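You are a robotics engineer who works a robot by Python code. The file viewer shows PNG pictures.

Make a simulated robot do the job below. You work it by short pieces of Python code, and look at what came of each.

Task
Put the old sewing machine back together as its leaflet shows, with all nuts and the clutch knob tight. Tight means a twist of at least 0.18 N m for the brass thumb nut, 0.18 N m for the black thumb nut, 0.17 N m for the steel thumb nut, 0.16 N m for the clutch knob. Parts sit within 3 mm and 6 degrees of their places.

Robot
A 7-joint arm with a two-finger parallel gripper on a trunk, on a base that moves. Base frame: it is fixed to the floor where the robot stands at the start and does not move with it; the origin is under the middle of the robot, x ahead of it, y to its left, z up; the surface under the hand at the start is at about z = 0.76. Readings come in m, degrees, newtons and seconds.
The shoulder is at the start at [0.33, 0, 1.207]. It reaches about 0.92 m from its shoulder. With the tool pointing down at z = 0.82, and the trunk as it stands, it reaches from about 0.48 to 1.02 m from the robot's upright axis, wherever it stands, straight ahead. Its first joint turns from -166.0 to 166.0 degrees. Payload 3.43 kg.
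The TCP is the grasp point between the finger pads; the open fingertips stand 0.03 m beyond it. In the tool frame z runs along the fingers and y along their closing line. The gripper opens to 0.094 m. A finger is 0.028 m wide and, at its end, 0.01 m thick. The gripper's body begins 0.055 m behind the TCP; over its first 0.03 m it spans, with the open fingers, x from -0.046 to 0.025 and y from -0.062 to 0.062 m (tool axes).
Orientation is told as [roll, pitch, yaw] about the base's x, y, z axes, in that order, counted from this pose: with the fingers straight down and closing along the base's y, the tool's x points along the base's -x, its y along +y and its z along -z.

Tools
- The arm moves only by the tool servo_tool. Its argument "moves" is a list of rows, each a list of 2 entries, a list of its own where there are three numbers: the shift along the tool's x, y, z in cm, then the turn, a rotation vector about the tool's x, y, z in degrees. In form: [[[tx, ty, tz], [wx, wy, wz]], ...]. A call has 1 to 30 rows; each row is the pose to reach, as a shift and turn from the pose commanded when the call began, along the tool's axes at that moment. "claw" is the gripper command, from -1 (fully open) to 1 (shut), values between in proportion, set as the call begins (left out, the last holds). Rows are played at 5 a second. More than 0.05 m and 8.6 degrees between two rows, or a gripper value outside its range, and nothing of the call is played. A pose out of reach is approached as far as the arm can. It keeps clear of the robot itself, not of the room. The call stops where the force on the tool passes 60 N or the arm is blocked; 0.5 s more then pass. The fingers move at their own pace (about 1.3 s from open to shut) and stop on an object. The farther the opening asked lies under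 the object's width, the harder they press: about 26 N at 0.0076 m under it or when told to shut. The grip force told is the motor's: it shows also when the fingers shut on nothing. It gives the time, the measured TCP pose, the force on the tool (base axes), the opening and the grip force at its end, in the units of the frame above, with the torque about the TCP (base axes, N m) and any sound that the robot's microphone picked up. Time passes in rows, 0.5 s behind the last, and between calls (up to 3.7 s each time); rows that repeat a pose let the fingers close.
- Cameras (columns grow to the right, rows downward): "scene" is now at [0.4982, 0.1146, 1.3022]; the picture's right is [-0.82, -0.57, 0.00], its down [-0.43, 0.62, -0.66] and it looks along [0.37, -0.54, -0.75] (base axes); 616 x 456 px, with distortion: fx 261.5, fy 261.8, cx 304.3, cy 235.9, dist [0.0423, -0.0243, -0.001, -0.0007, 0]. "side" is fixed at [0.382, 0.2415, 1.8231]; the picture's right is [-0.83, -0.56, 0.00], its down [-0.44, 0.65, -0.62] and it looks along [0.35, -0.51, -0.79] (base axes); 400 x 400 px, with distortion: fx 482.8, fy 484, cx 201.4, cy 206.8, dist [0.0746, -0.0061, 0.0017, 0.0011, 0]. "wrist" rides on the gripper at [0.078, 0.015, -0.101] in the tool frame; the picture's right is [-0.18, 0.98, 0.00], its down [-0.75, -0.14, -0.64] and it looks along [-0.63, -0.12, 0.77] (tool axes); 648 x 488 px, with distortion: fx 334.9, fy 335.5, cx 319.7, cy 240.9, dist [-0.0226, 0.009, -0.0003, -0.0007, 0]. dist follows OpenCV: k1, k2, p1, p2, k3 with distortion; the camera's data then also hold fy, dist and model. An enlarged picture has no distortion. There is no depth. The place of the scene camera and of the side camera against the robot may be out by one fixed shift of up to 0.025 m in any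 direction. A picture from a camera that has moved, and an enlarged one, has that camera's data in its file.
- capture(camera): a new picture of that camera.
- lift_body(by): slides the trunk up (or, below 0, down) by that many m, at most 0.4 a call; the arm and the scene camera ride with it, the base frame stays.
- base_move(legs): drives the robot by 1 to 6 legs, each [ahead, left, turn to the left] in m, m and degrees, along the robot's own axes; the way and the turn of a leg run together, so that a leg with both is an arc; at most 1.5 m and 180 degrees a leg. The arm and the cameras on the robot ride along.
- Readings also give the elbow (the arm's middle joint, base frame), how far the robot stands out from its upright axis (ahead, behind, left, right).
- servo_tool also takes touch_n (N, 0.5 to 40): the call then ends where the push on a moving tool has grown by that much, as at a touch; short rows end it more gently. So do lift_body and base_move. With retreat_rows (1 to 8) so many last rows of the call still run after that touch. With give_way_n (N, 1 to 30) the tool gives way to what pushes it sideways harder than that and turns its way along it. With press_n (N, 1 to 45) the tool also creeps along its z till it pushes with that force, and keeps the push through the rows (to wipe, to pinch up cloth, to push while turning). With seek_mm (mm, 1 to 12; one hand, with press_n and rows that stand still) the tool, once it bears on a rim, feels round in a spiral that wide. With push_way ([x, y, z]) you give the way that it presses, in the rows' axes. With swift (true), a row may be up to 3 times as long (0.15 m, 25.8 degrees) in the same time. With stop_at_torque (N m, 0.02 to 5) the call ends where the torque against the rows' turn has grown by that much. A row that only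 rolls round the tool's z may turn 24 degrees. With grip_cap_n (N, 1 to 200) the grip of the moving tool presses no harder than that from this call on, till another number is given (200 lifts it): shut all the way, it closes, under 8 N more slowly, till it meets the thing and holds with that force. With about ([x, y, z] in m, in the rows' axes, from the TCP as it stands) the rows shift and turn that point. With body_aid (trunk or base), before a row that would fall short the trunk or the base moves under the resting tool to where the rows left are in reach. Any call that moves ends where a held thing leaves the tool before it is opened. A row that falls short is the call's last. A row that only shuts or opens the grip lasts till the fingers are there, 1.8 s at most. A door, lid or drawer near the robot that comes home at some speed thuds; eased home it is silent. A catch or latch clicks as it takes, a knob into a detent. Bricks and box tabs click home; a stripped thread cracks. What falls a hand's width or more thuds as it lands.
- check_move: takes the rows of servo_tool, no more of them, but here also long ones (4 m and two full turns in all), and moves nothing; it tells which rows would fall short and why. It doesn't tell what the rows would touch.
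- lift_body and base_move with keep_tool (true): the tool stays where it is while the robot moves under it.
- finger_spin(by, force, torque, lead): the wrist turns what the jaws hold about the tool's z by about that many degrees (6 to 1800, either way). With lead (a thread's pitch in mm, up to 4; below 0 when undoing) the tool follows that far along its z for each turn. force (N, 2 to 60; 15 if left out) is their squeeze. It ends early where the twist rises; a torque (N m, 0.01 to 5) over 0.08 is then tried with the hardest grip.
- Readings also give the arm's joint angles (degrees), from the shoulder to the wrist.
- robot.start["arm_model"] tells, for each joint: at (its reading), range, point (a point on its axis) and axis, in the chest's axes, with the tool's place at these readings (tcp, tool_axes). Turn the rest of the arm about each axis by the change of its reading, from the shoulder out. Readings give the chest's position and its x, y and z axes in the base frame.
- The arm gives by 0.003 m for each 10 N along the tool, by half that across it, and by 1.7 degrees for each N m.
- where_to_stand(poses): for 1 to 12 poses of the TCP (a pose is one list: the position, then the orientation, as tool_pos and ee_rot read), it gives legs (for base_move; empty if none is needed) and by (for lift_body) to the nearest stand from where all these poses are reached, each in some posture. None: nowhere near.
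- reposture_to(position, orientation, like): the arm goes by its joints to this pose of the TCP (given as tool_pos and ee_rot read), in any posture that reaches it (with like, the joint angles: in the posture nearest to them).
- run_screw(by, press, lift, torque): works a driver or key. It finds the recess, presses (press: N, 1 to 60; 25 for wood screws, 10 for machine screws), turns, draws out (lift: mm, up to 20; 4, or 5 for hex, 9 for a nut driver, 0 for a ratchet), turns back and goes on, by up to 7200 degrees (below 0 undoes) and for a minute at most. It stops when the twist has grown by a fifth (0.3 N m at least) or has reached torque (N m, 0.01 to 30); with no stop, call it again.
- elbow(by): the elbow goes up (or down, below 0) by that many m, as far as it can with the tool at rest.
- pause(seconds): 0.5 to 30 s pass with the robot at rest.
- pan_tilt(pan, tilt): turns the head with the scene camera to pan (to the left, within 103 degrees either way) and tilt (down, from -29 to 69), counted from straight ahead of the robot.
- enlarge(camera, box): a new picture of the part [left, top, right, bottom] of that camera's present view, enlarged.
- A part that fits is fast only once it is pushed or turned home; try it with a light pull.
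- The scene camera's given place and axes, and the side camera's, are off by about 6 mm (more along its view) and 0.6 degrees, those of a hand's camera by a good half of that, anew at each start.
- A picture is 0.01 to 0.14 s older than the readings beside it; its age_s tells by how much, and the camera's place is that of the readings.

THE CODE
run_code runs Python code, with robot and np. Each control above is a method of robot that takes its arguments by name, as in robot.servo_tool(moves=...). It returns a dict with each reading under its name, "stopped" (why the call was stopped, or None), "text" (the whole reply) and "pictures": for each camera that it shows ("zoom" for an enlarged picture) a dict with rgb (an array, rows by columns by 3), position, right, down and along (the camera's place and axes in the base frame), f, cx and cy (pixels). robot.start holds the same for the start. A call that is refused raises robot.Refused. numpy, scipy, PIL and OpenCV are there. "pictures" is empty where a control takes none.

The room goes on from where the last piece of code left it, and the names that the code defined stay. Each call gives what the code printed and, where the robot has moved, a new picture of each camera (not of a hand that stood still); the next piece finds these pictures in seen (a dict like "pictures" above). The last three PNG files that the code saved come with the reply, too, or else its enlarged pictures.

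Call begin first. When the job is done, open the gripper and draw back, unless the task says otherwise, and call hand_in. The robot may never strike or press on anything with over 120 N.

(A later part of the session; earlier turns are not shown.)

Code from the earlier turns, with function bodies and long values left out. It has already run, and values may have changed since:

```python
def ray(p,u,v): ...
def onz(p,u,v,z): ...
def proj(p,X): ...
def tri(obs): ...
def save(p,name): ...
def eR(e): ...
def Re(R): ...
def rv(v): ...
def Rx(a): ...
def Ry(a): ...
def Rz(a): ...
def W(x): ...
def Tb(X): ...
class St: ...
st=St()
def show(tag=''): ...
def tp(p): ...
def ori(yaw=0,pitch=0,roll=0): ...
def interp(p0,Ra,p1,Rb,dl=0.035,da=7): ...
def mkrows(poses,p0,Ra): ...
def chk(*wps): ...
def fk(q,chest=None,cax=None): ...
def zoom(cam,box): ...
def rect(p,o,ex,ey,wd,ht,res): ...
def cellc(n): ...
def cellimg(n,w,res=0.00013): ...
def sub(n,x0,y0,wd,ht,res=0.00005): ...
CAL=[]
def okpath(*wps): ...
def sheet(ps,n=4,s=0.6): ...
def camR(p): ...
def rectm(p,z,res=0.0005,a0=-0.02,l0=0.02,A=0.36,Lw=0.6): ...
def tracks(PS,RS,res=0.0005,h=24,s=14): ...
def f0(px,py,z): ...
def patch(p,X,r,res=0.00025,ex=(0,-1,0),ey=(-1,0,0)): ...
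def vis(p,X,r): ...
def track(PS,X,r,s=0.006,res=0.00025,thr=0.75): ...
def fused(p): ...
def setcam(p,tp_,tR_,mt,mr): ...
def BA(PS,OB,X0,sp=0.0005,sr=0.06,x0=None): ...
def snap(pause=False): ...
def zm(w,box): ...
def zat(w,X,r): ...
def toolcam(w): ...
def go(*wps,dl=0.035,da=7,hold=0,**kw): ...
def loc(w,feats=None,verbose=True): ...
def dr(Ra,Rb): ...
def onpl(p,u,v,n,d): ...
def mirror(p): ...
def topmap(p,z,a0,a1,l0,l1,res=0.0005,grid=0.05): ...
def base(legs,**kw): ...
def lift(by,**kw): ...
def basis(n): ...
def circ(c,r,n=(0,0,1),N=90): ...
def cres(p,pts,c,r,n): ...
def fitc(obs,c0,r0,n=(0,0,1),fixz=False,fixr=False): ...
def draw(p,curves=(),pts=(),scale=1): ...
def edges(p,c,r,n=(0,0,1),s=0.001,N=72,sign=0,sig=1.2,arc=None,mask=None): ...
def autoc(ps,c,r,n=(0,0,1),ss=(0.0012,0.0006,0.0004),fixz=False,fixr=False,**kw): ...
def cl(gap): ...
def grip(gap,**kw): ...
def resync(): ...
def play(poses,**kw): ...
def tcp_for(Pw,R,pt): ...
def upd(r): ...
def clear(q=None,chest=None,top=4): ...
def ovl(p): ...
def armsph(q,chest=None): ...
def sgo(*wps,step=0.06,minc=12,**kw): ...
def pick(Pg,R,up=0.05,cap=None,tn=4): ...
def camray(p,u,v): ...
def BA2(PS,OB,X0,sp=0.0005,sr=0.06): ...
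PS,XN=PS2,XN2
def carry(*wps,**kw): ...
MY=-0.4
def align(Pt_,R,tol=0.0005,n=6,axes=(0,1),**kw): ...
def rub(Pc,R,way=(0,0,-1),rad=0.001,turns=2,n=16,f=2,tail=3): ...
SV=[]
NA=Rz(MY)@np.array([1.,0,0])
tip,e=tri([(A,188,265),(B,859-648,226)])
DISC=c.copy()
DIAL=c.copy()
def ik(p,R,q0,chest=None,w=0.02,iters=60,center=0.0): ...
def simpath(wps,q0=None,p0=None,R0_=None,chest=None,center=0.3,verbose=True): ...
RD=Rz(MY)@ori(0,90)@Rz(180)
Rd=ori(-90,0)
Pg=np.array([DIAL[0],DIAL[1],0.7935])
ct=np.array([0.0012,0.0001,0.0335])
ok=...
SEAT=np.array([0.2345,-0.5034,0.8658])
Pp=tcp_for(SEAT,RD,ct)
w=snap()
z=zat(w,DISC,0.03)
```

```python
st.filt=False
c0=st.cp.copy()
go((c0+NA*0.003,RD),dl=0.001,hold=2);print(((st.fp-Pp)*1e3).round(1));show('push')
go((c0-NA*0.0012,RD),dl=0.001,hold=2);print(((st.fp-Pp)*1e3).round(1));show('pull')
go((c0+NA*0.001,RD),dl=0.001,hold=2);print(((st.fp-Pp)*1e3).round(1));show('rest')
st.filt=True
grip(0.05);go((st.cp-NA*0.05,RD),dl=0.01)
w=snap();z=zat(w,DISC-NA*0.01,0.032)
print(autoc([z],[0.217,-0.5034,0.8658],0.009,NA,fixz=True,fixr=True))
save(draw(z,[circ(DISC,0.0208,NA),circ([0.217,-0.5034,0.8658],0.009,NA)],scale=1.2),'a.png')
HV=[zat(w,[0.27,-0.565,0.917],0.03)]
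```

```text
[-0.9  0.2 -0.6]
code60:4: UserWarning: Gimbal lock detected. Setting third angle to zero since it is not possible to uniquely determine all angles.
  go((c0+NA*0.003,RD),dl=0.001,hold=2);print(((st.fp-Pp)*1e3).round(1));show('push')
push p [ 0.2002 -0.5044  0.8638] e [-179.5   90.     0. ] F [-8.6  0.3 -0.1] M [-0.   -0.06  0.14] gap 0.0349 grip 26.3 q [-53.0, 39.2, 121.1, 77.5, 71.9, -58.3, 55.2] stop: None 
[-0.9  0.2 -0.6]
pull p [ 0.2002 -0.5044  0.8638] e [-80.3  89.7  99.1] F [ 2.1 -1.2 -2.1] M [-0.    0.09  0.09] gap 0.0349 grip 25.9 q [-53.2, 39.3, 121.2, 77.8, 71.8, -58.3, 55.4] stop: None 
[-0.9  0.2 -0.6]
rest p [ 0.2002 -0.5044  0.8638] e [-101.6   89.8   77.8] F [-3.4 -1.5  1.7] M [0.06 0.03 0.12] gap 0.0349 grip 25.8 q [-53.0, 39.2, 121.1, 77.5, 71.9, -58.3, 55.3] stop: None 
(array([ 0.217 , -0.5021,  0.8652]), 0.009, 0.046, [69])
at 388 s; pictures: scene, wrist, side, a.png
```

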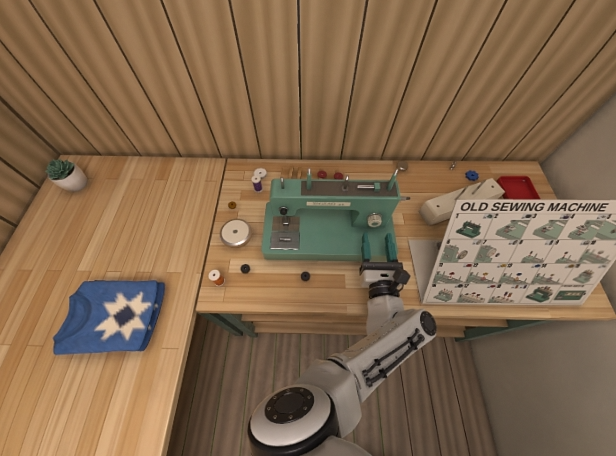

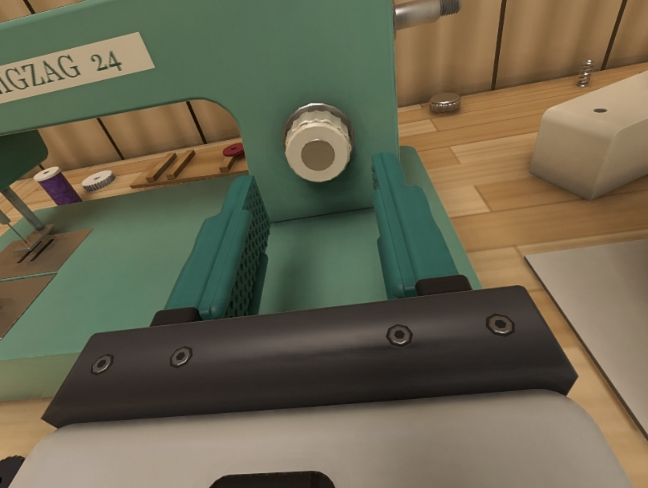

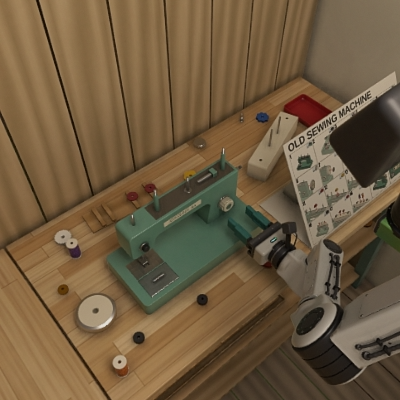

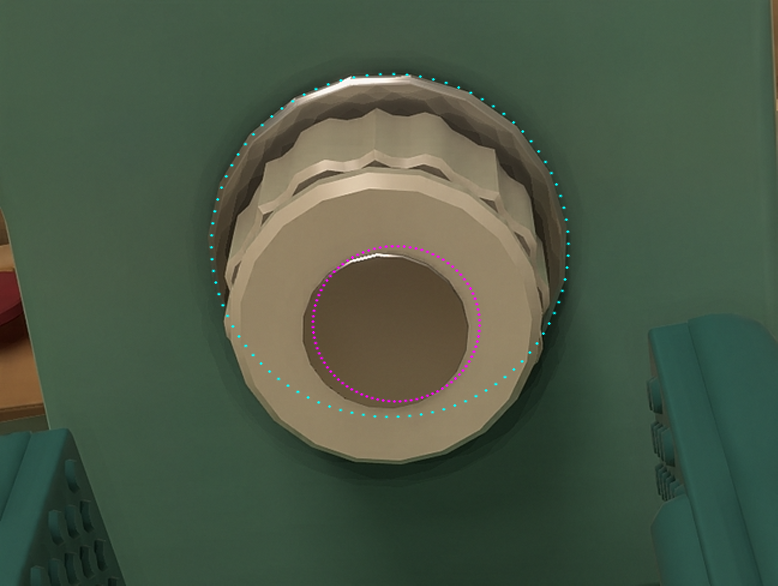

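```python
import warnings;warnings.filterwarnings('ignore')
ok=sgo(([0.13,-0.50,0.93],Rz(MY)@ori(0,82)@Rz(175)),([0.13,-0.50,0.99],Rz(MY)@ori(0,70)@Rz(175)),step=0.1,claw=-1)
w=snap();HV.append(zat(w,[0.27,-0.565,0.917],0.03));save(np.hstack([h['rgb'] for h in HV]),'a.png')
ok=ok and sgo(([0.11,-0.42,0.98],ori(0,40)@Rz(130)),([0.1,-0.25,0.98],ori(-90,0)),step=0.12)
WH=[]
base([[0.1,0.12,0]],keep_tool=True)
for p,R in [([0.18,-0.10,1.0],ori(-90,0)),([0.22,-0.08,0.92],ori(0,0)),([0.16,-0.09,0.90],ori(-20,15)),([0.22,-0.04,0.92],ori(-70,0))]:
    if not sgo((p,R),step=0.1): break
    w=snap();WH.append(zat(w,[0.2367,-0.1076,0.775],0.06));show()
save(sheet(WH,2,1),'b.png')
```

```text
[(('body', 'leaf'), 102), (('flange', 'leaf'), 139), (('body', 'lprop'), 148), (('cam', 'leaf'), 158)]
[(('body', 'posts'), 106), (('body', 'arm'), 116), (('flange', 'posts'), 138), (('flange', 'arm'), 154)]
chest [-0.2481 -0.3714  1.4009] [0.0141, -0.1037, -14.9] None
[(('body', 'posts'), 135), (('body', 'arm'), 139), (('flange', 'posts'), 155), (('flange', 'arm'), 170)]
 p [ 0.181  -0.0998  0.9985] e [  0.   -0.3 -90.3] F [-0.4 -0.5 -0.3] M [-0.04 -0.02  0.03] gap 0.0936 grip 0.1 q [-77.3, 70.4, 97.4, 80.1, -71.9, -79.8, 85.0] stop: None 
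[(('body', 'arm'), 90), (('body', 'posts'), 112), (('flange', 'arm'), 124), (('flange', 'posts'), 131)]
 p [ 0.2187 -0.0802  0.9206] e [0.  0.3 0. ] F [ 0.2 -0.1  0. ] M [ 0.01  0.01 -0.03] gap 0.0936 grip 0.2 q [-68.7, 59.2, 86.9, 60.1, -61.4, -77.9, 6.7] stop: None 
[(('body', 'arm'), 124), (('flange', 'arm'), 144), (('body', 'bed'), 159), (('body', 'posts'), 161)]
 p [ 0.1617 -0.0923  0.8993] e [  0.  -15.3 -20.1] F [ 0.4 -0.3  0.1] M [-0.01  0.02 -0.03] gap 0.0936 grip 0.1 q [-89.8, 53.3, 95.7, 78.0, -61.9, -64.7, 28.9] stop: None 
[(('body', 'arm'), 139), (('flange', 'arm'), 158), (('body', 'posts'), 163), (('flange', 'posts'), 169)]
 p [ 0.2214 -0.0408  0.9194] e [ -0.2   0.2 -69.9] F [ 0.1  0.5 -0.4] M [ 0.03  0.05 -0.01] gap 0.0936 grip 0.0 q [-67.5, 64.3, 93.4, 52.0, -71.0, -72.3, 82.0] stop: None
at 413 s; pictures: scene, wrist, side, a.png, b.png
```

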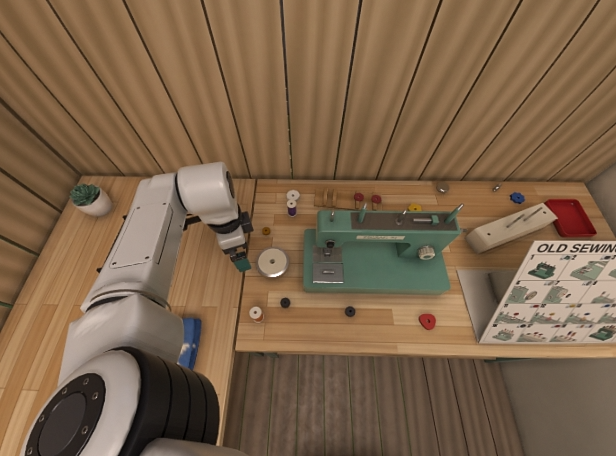

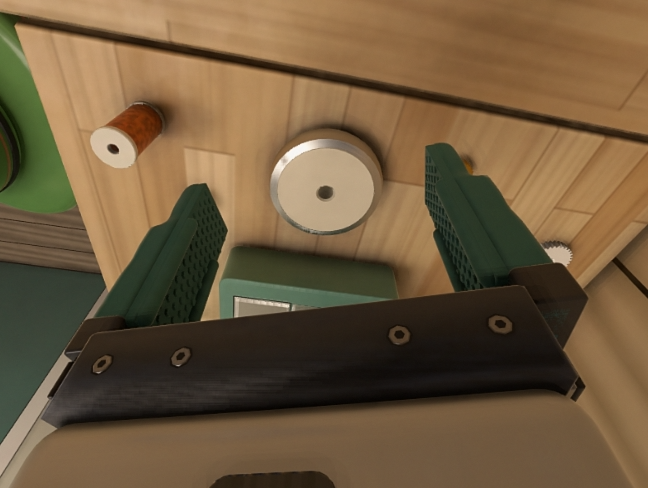

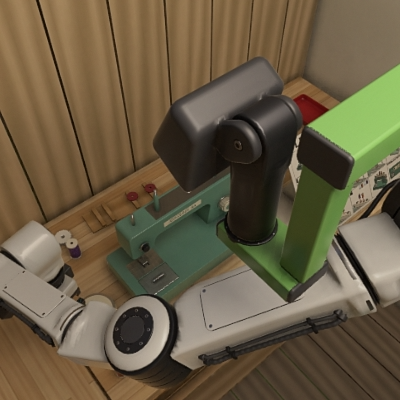

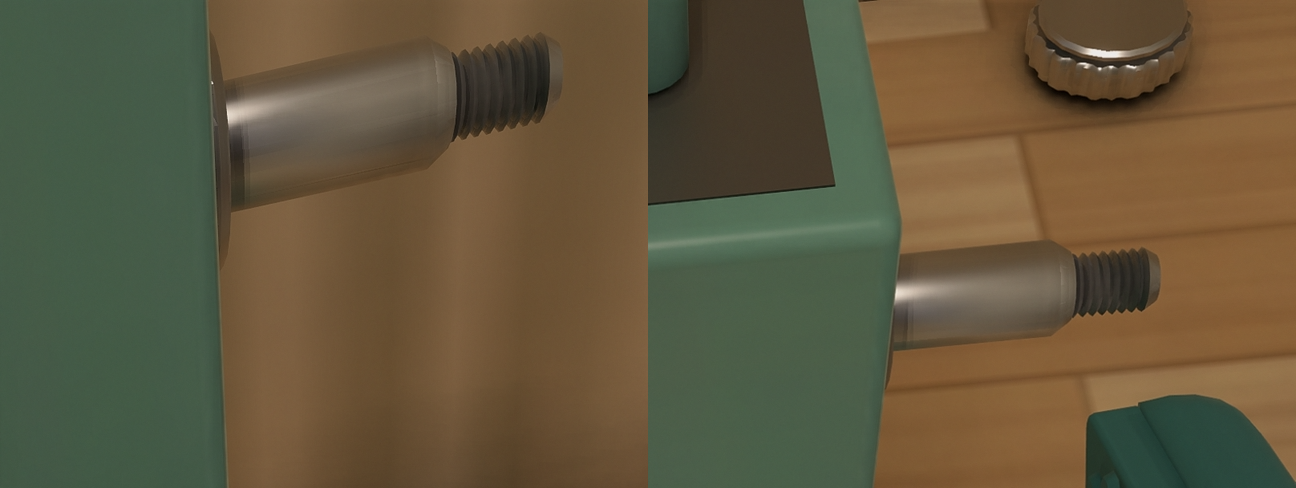

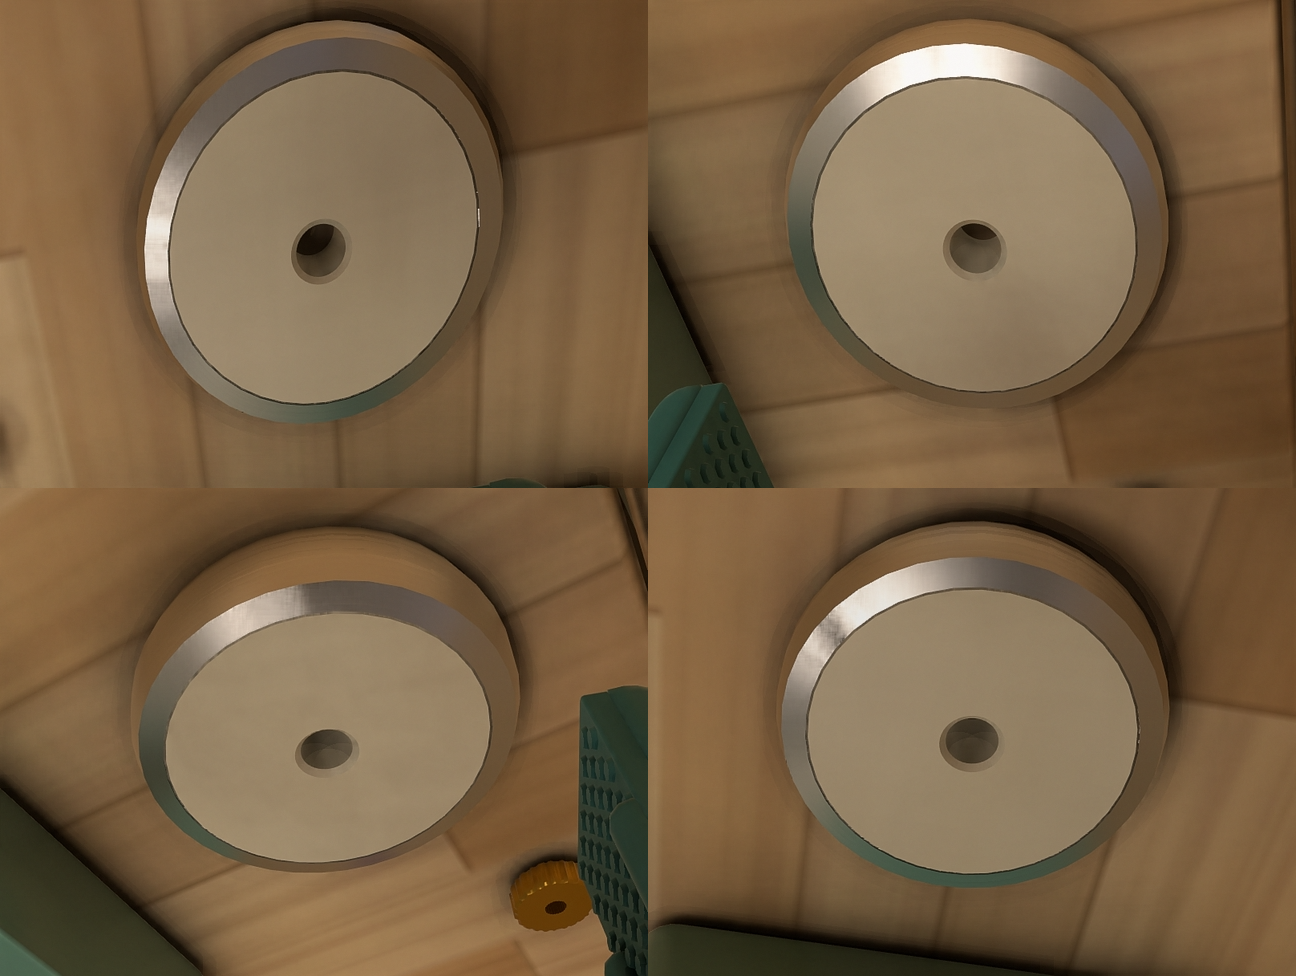

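```python
X,e=tri([(WH[0],321,252),(WH[1],975-648,250),(WH[2],327,753-488),(WH[3],972-648,744-488)]);print(X,e)
c,r,e,n=autoc(WH,X,0.038,ss=(0.002,0.001,0.0006));print('face',c,r,e,n);WHL=c.copy();WR=r
ims=[draw(z,[circ(c,r),circ([c[0],c[1],0.7715],0.046),circ([c[0],c[1],0.779],0.045),circ(c,0.006)]) for z in WH]
save(sheet(ims,2,1),'b.png')
A,B=HV
print('tip',tri([(A,558,68),(B,1157-648,277)]),'shoulder',tri([(A,452,98),(B,1071-648,285)]),'root',tri([(A,230,145),(B,893-648,303)]))
for (u,v),(u2,v2) in [((420,38),(432,168)),((490,43),(495,133))]:
    a=onpl(A,u,v,[1,0,0],0.269);b=onpl(A,u2,v2,[1,0,0],0.269);print(a,b)
```

```text
[ 0.2359 -0.1065  0.7824] [0.5, 0.8, 0.7, 0.8]
face [ 0.2356 -0.1066  0.7828] 0.03953992516981698 0.202 [72, 51, 41, 29]
tip (array([ 0.2647, -0.5879,  0.9136]), [0.5, 0.5]) shoulder (array([ 0.2656, -0.5774,  0.9129]), [0.4, 0.4]) root (array([ 0.2653, -0.5544,  0.9131]), [0.4, 0.4])
[ 0.269  -0.5745  0.9182] [ 0.269  -0.5761  0.9063]
[ 0.269  -0.5817  0.9165] [ 0.269  -0.5827  0.9083]
at 413 s; pictures: b.png
```

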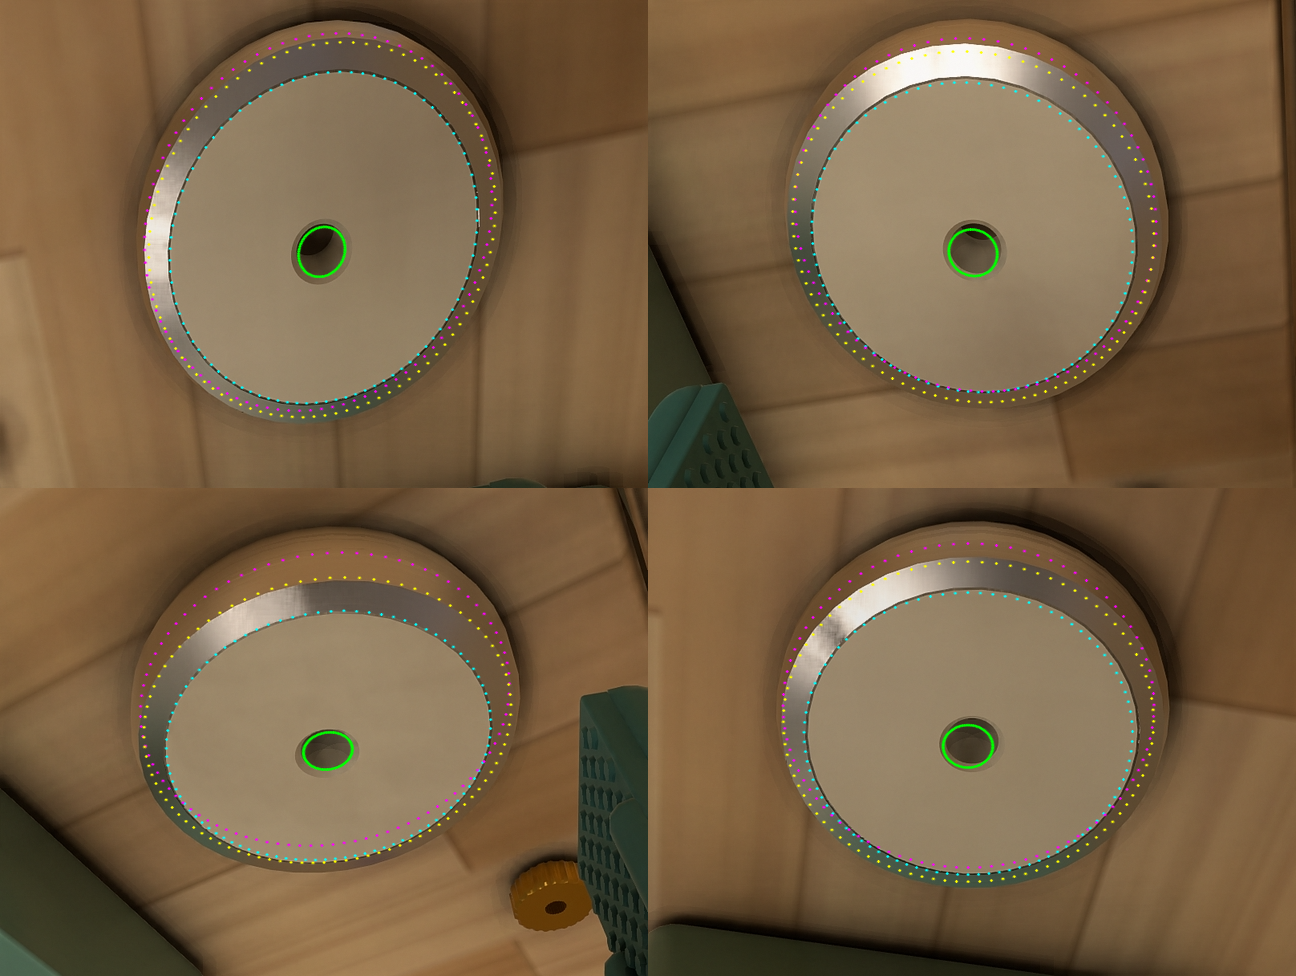

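```python
N1=np.array([0.1218,-0.1473,0.7725]);NV=[]
for p,R in [([0.12,-0.13,0.88],ori(-70,0)),([0.11,-0.15,0.88],ori(50,0)),([0.12,-0.147,0.85],ori(0,0))]:
    sgo((p,R),step=0.1);w=snap();NV.append(zat(w,N1,0.022))
X0=N1.copy()
c,r,e,n=autoc(NV,N1,0.0035,ss=(0.002,0.0012,0.0006),sign=1);print(c,r,e,n)
save(sheet([draw(z,[circ(c,r,N=30),circ(c,0.0135),circ([c[0],c[1],0.7603],0.0135)]) for z in NV],2,1),'a.png')
save(topmap(CAL[1] if False else PS[1],0.7603,-0.03,0.33,-0.45,0.0,0.0004),'b.png')
```

```text
[(('body', 'arm'), 106), (('flange', 'arm'), 113), (('body', 'bed'), 130), (('body', 'posts'), 144)]
[(('body', 'arm'), 81), (('flange', 'arm'), 107), (('body', 'posts'), 118), (('body', 'bed'), 126)]
[(('body', 'arm'), 93), (('flange', 'arm'), 94), (('body', 'bed'), 97), (('wrist', 'arm'), 115)]
[ 0.1229 -0.1476  0.7715] 0.003284249107342112 0.09 [72, 47, 72]
at 424 s; pictures: scene, wrist, side, a.png, b.png
```

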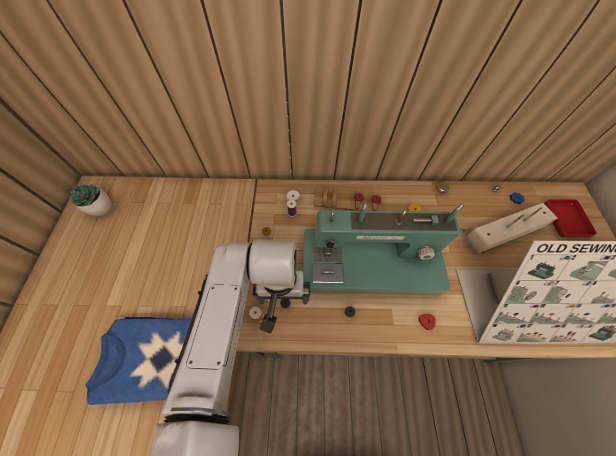

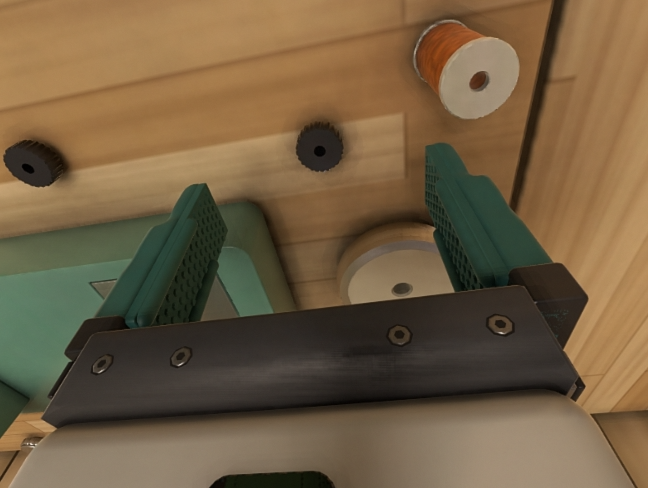

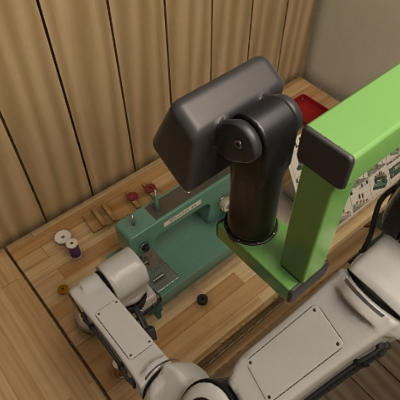

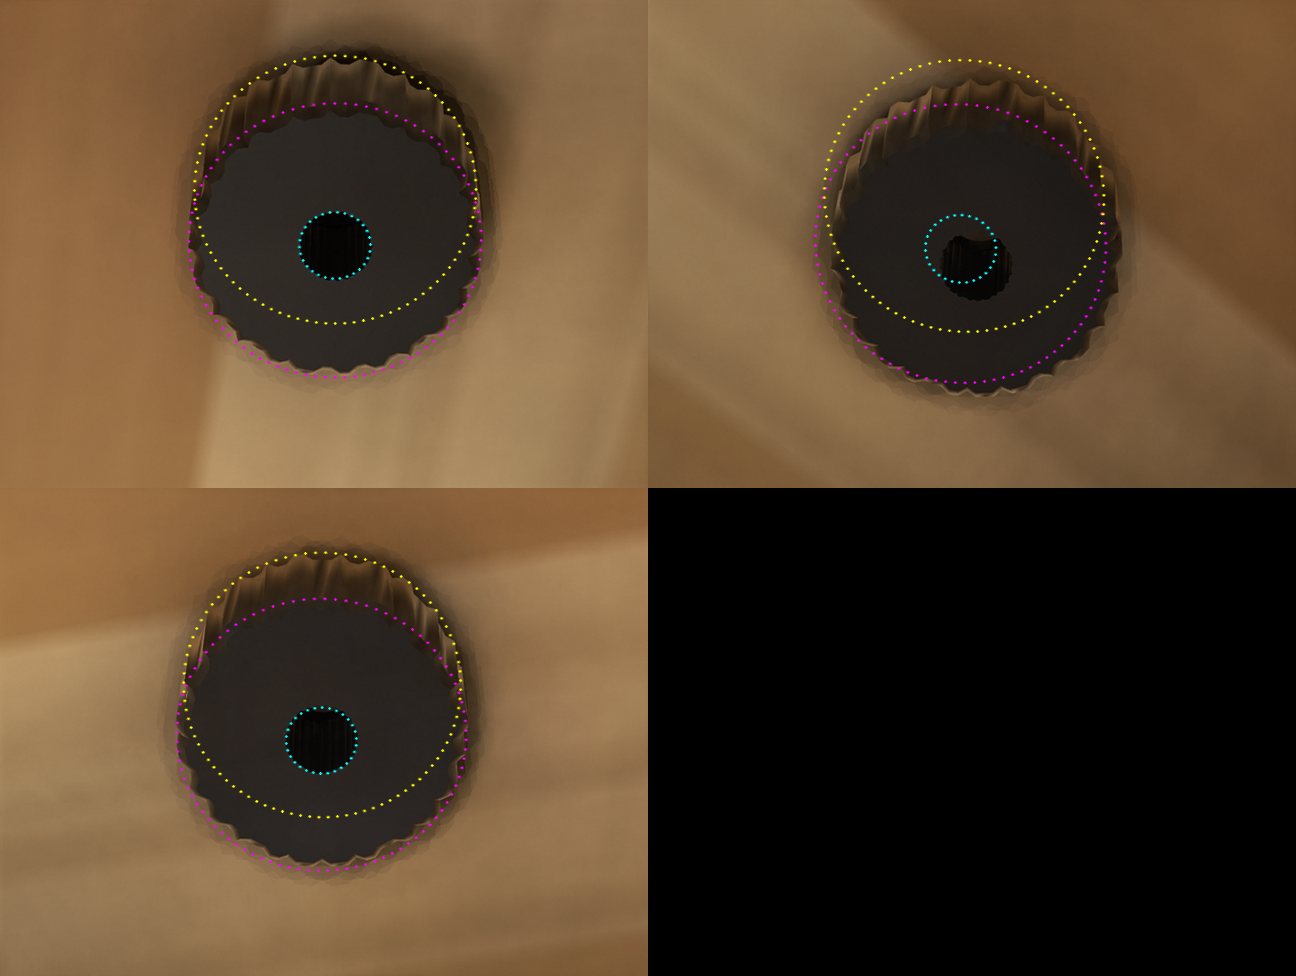

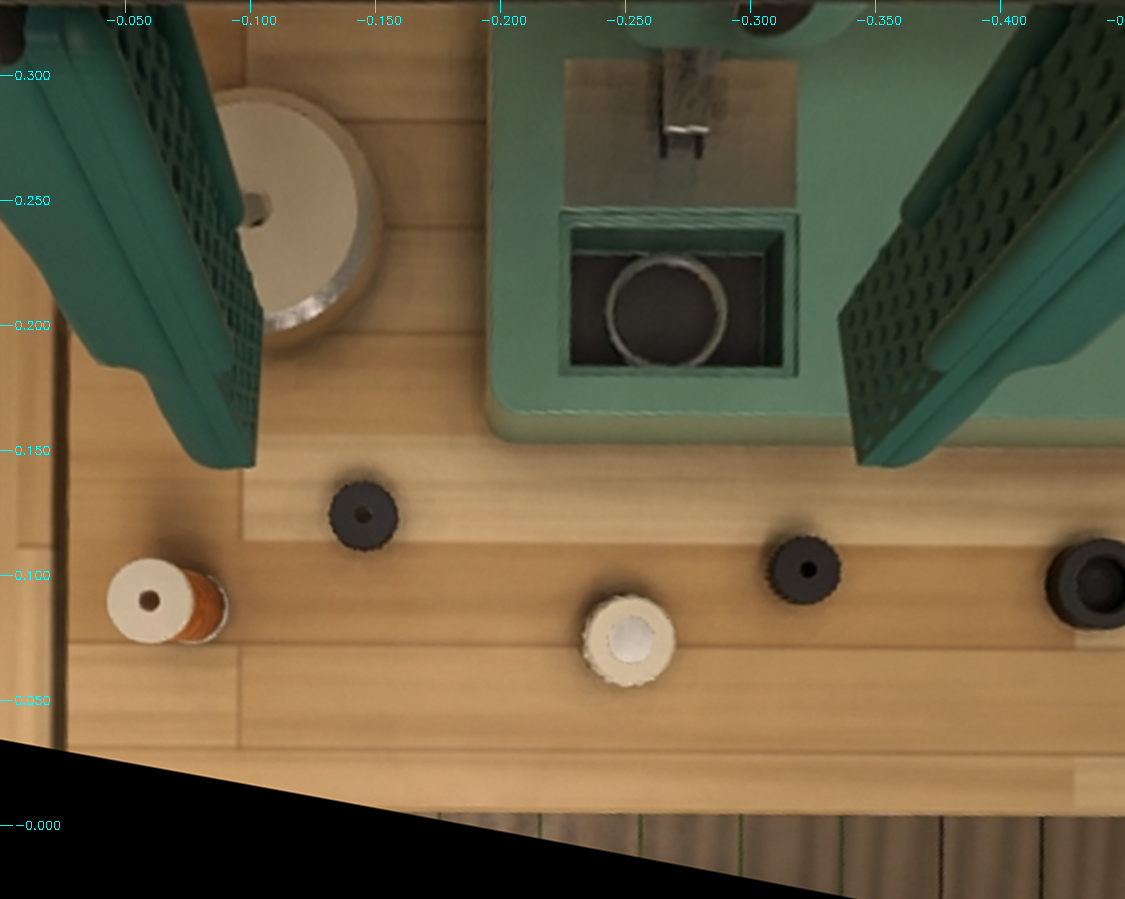

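```python
_snap=snap
def snap(pause=True): return _snap(pause)
N1=np.array([0.1229,-0.147,0.7717]);R_=ori(0,0)
Pg=np.array([N1[0],N1[1],0.7925])
go((Pg+[0,0,0.025],R_),claw=cl(0.04),hold=3)
gp,gR=pick(Pg,R_,up=0.06)
N1=np.array([0.085,-0.42,0.7717])
if carry(([0.10,-0.2,0.88],R_),([N1[0],N1[1],0.86],R_),([N1[0],N1[1],0.80],R_)):
    go(([N1[0],N1[1],0.788],R_),dl=0.001,touch_n=3);show();grip(0.04);go((st.cp+[0,0,0.06],R_))
```

```text
at [-0.4  0.6 -0.1]
grip p [ 0.1229 -0.1469  0.7922] e [0.1 0.1 0.1] F [-0.2 -0.1 -0.5] M [-0.03  0.03 -0.02] gap 0.0243 grip 25.6 q [-82.8, 44.2, 97.7, 69.8, -47.0, -70.5, 2.2] stop: None 
up p [ 0.1222 -0.1482  0.8531] e [0.1 0.1 0.1] F [0.2 0.5 0.1] M [ 0.   -0.01 -0.04] gap 0.0243 grip 25.7 q [-86.1, 47.7, 97.4, 80.6, -48.4, -78.4, -1.6] stop: None 
[(('body', 'bed'), 53), (('fore', 'arm'), 73), (('wrist', 'arm'), 75), (('flange', 'bed'), 88)]
STOPPED stopped in row 10: the force on the tool changed by as much 
 p [ 0.0838 -0.4191  0.7929] e [-0.3 -0.3  0.1] F [-0.1  1.1  0.8] M [0.   0.   0.03] gap 0.0243 grip 26.4 q [-74.6, 29.9, 107.7, 91.2, -28.8, -82.0, -31.2] stop: stopped in row 10: the force on the tool changed by as much as was asked; the commanded pose now lies on the row's line, as far along as the tool got
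at 439 s; pictures: scene, wrist, side
```

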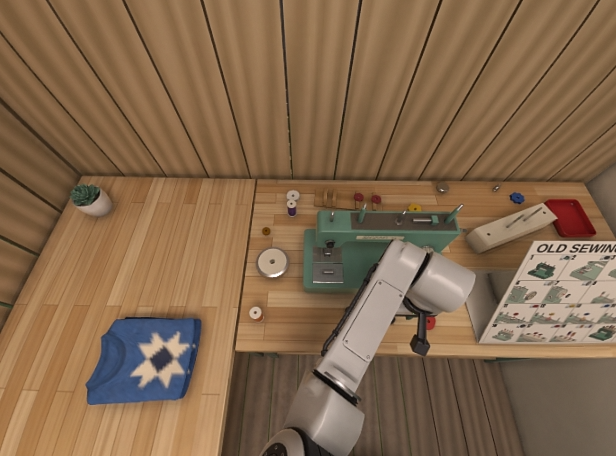

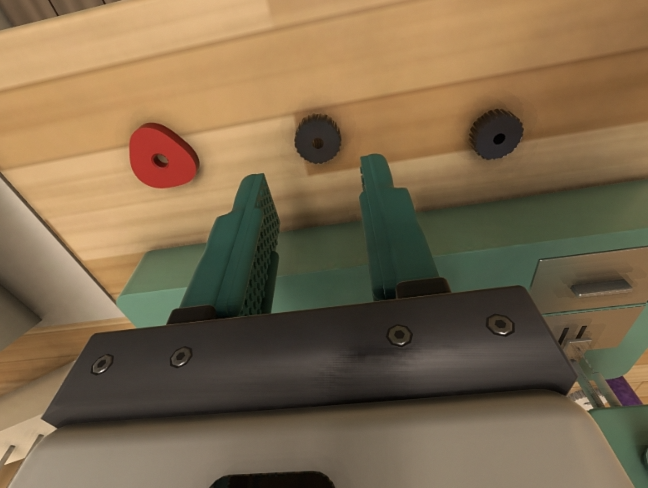

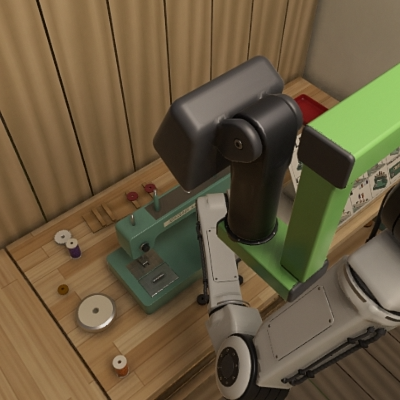

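```python
def elbow(by):
    r=upd(robot.elbow(by=by));print('elbow',Tb(r['elbow']),st.q,r['stopped'],((st.fp-st.cp)*1e3).round(1))
carry(([0.10,-0.3,0.93],ori(0,0)),([0.15,-0.11,0.93],ori(12,0)));elbow(0.1)
def pushpose(c,yaw,off=0.0527):
    R=ori(yaw,0);return (np.array([c[0],c[1],0.7945])-R[:,0]*off,R)
p0,R_=pushpose(WHL,12,0.059)
if sgo((p0+[0,0,0.1],R_),(p0+[0,0,0.035],R_),claw=cl(0.06),step=0.1):
    go((p0,R_),dl=0.003,touch_n=3);show()
    if not st.r['stopped']:
        go(pushpose([0.16,-0.1228],12),dl=0.003,touch_n=12);show()
        w=snap();save(topmap(w,0.7828,0.02,0.26,-0.25,0.0,0.0004),'a.png')
```

```text
[(('body', 'arm'), 93), (('body', 'posts'), 118), (('flange', 'arm'), 125), (('flange', 'posts'), 135)]
elbow [-0.1388 -0.042   1.27  ] [-77.7  71.1 110.2  79.8 -73.6 -67.8 -20.4] None [ 2.2 -1.  -0.1]
[(('body', 'arm'), 67), (('flange', 'arm'), 85), (('body', 'bed'), 90), (('wrist', 'arm'), 93)]
SHORT time_s: 453.0
tool_pos: [0.9251, -0.0611, 0.8127]
ee_rot: [0.1, 0.0, -3.1]
contact_force: [-0.2, 1.2, 0.4]
moment: [0.0, 0.01, -0.01]
finger_gap: 0.0605
grip_force: 0.1
joint angles: [-19.3, 59.2, -105.3, 24.7, 89.5, -55.9, 36.7]
elbow: [0.6439, -0.1263, 1.2022]
out of reach, approached as far as the arm can: row 7 (row 7: the arm is stretched; short by 0.004 m and 0.0 degrees)
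joints allow a turn about the tool's z of: [140.0, -210.0]
trunk travel left (down, up): [-0.597, 0.013]
robot x, y, heading: [0.014, -0.1037, -14.9]
stands out: [0.922, 0.45, 0.374, 0.325]
chest position: [0.332, -0.1877, 1.3991]
chest axes: [[0.967, -0.2549, -0.0002], [0.2549, 0.967, -0.0001], [0.0002, 0.0001, 1.0]]
head pan, tilt: [-0.1, 62.1]
 p [ 0.2927 -0.0941  0.8127] e [ 0.1  0.  12. ] F [-0.5  1.1  0.4] M [-0.    0.01 -0.01] gap 0.0605 grip 0.1 q [-19.3, 59.2, -105.3, 24.7, 89.5, -55.9, 36.7] stop: None 
 p [ 0.2107 -0.1109  0.7948] e [ 0.  -0.1 12.1] F [1.4 0.1 0.5] M [-0.03 -0.01  0.  ] gap 0.06 grip 0.6 q [2.3, 60.3, -119.1, 67.1, 68.8, -54.4, 67.8] stop: None
at 460 s; pictures: scene, wrist, side, a.png
```

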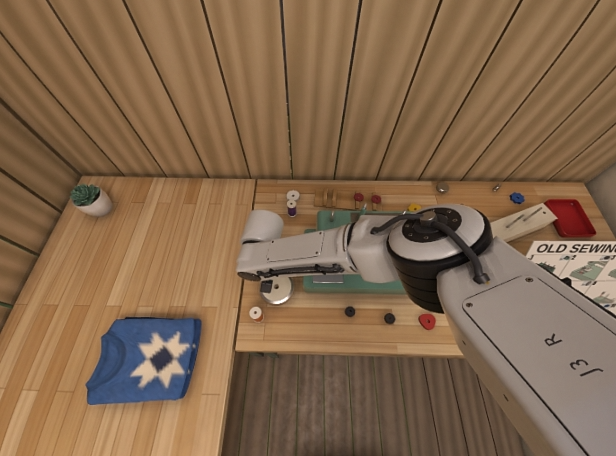

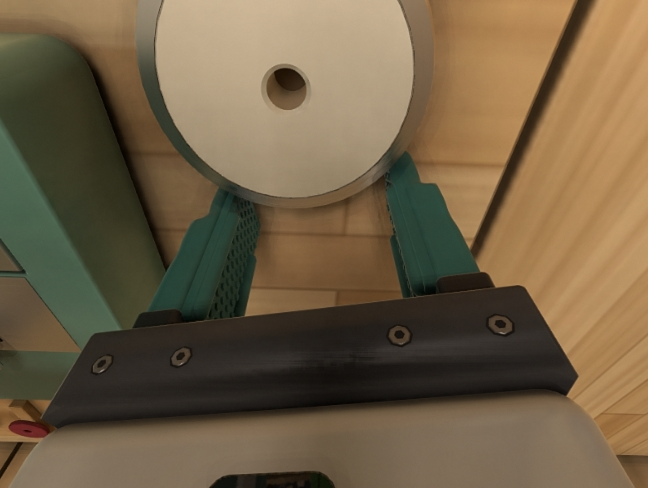

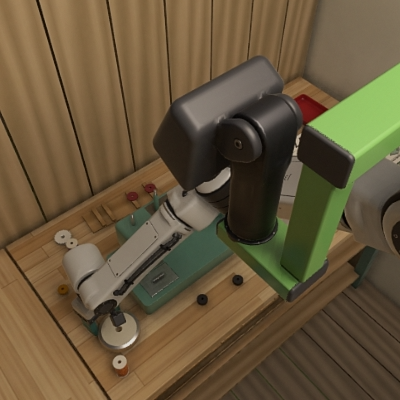

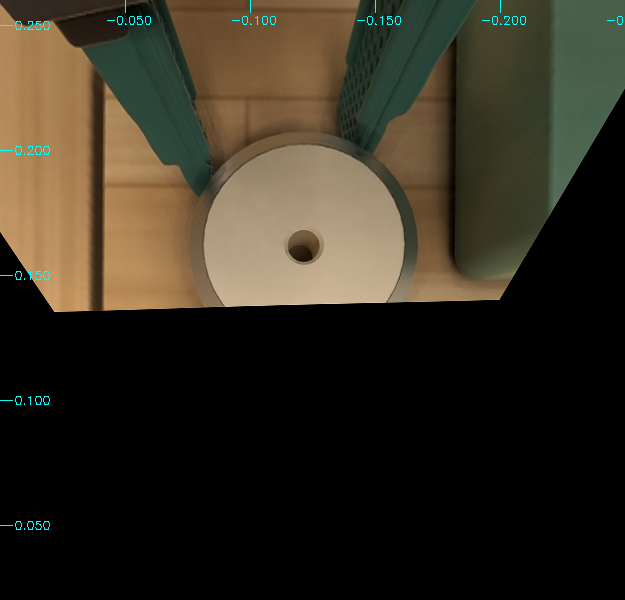

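```python
print(clear(),Tb(st.r['elbow']))
def wheelpos(guess):
    w=snap();z=zat(w,guess,0.05)
    res=autoc([z],guess,0.0398,ss=(0.003,0.0015,0.0008),fixz=True,fixr=True,sign=-1);return res,z
res,z=wheelpos([0.1615,-0.1215,0.7828]);print(res,st.fR.T@(res[0]-st.fp))
off=0.0505
c=np.array([0.1615,-0.1215]);ps=[]
for i in range(60):
    yaw=12+min(1,i/8)*24
    c=c+0.0025*np.array([-np.cos(np.radians(yaw)),-np.sin(np.radians(yaw))]);ps.append(pushpose(c,yaw,off))
    if c[0]<0.06: break
print(c,len(ps))
for k in range(0,len(ps),17):
    if not okpath(*ps[k:k+17]): break
    r=play(ps[k:k+17],touch_n=12);show();print(clear())
    if r['stopped'] or clear()[0][1]<12: break
res,z=wheelpos(st.fp+st.fR@[off,0,0.0115]);print(res,st.fR.T@(res[0]-st.fp))
```

```text
[(('body', 'arm'), 51), (('body', 'bed'), 54), (('flange', 'arm'), 70), (('wrist', 'arm'), 71)] [ 0.0667 -0.3505  1.2019]
(array([ 0.1627, -0.1214,  0.7828]), 0.0398, 0.145, [51]) [ 0.0495 -0.0004  0.0118]
[ 0.0582 -0.1908] 50
 p [ 0.1658 -0.1127  0.7932] e [-0.1 -0.3 35.7] F [1.1 1.1 0.7] M [ 0.02 -0.03 -0.01] gap 0.06 grip 0.4 q [5.1, 62.3, -126.0, 78.1, 63.8, -52.6, 55.8] stop: None 
[(('body', 'bed'), 57), (('body', 'arm'), 68), (('wrist', 'arm'), 85), (('flange', 'arm'), 87)]
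 p [ 0.1319 -0.14    0.7947] e [-0.1 -0.3 35.7] F [1.5 0.5 1.3] M [ 0.01  0.01 -0.01] gap 0.0599 grip 0.3 q [12.6, 61.1, -128.5, 87.9, 55.7, -55.6, 61.0] stop: None 
[(('body', 'bed'), 43), (('body', 'arm'), 72), (('flange', 'bed'), 79), (('wrist', 'arm'), 84)]
 p [ 0.0985 -0.1606  0.7936] e [ 0.1 -0.1 36.1] F [ 1.7  1.  -1.4] M [ 0.05 -0.06  0.03] gap 0.06 grip 0.5 q [18.0, 60.4, -132.1, 94.8, 50.0, -57.3, 64.8] stop: None 
[(('body', 'bed'), 45), (('flange', 'bed'), 80), (('body', 'table'), 86), (('body', 'arm'), 92)]
(array([ 0.0587, -0.1901,  0.782 ]), 0.0398, 0.125, [51]) [ 0.0496 -0.0003  0.0114]
at 472 s; pictures: scene, wrist, side, 998_zoom.png, 1011_zoom.png
```

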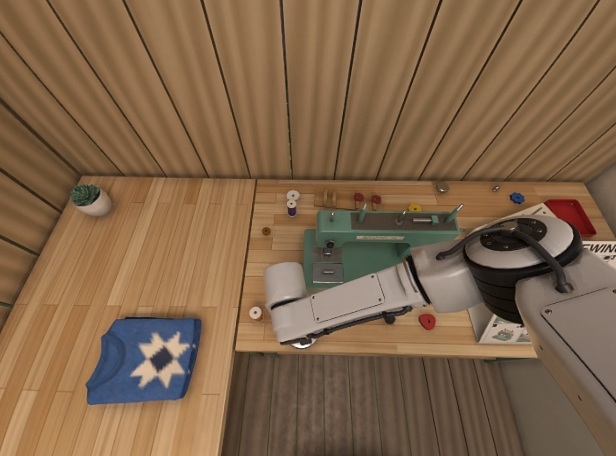

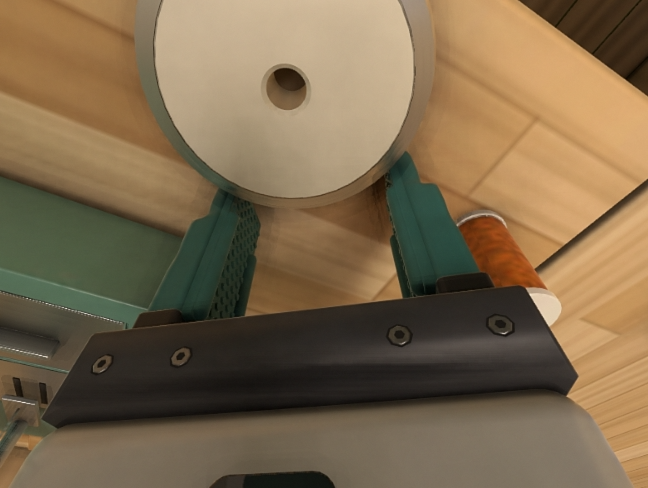

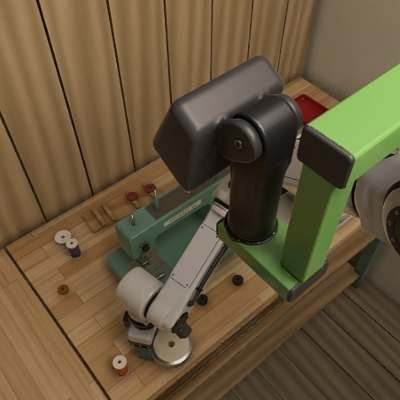

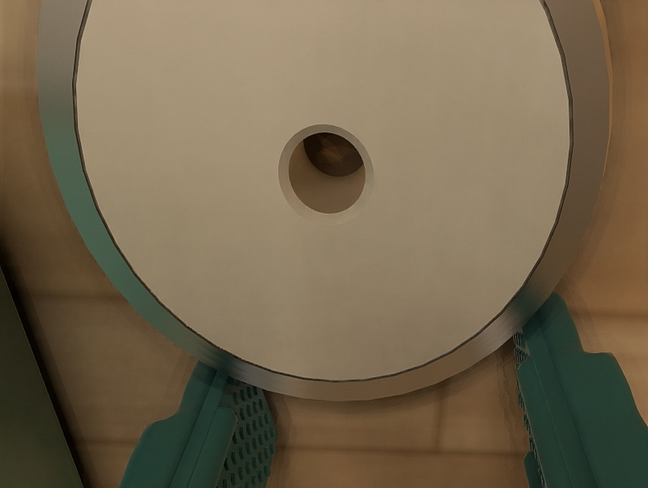

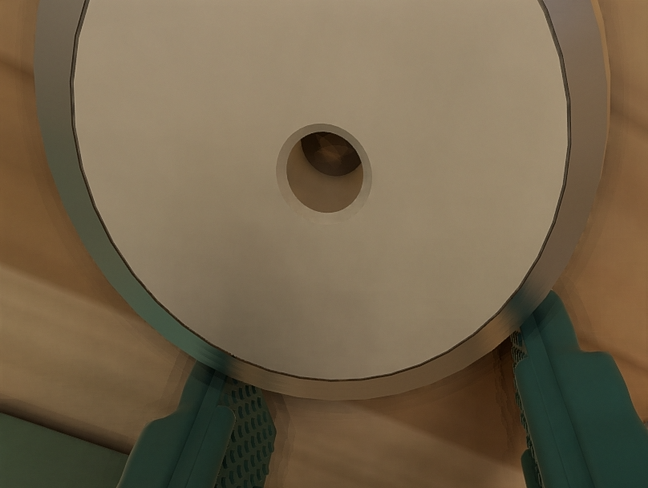

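```python
off=0.0496
pe=pushpose([0.0195,-0.2186],36,off)
if okpath(pe):
    go(pe,dl=0.002,touch_n=10);show()
    go((st.cp-st.cR[:,0]*0.004,None),dl=0.002);go((st.cp+[0,0,0.05],None),dl=0.01)
    go(([0.03,-0.21,0.90],ori(30,0)),claw=-1)
    res,z=wheelpos([0.0195,-0.2186,0.7828]);print(res);WHL=res[0].copy()
    w=snap();save(topmap(w,0.7603,-0.06,0.12,-0.32,-0.12,0.00025,0.02),'a.png')
    print(clear(),st.q)
```

```text
p [ 0.0592 -0.1901  0.7938] e [ 0.1 -0.2 36.1] F [1.3 0.6 0.2] M [-0.02 -0.03  0.06] gap 0.06 grip 0.3 q [26.2, 57.9, -135.8, 102.3, 42.3, -61.2, 67.1] stop: None 
(array([ 0.0194, -0.2181,  0.7828]), 0.0398, 0.078, [72])
[(('body', 'arm'), 161), (('body', 'bed'), 172), (('flange', 'arm'), 173), (('elbow', 'leaf'), 177)] [  34.4   65.3 -133.5  125.    43.1  -74.    77.6]
at 482 s; pictures: scene, wrist, side, a.png
```

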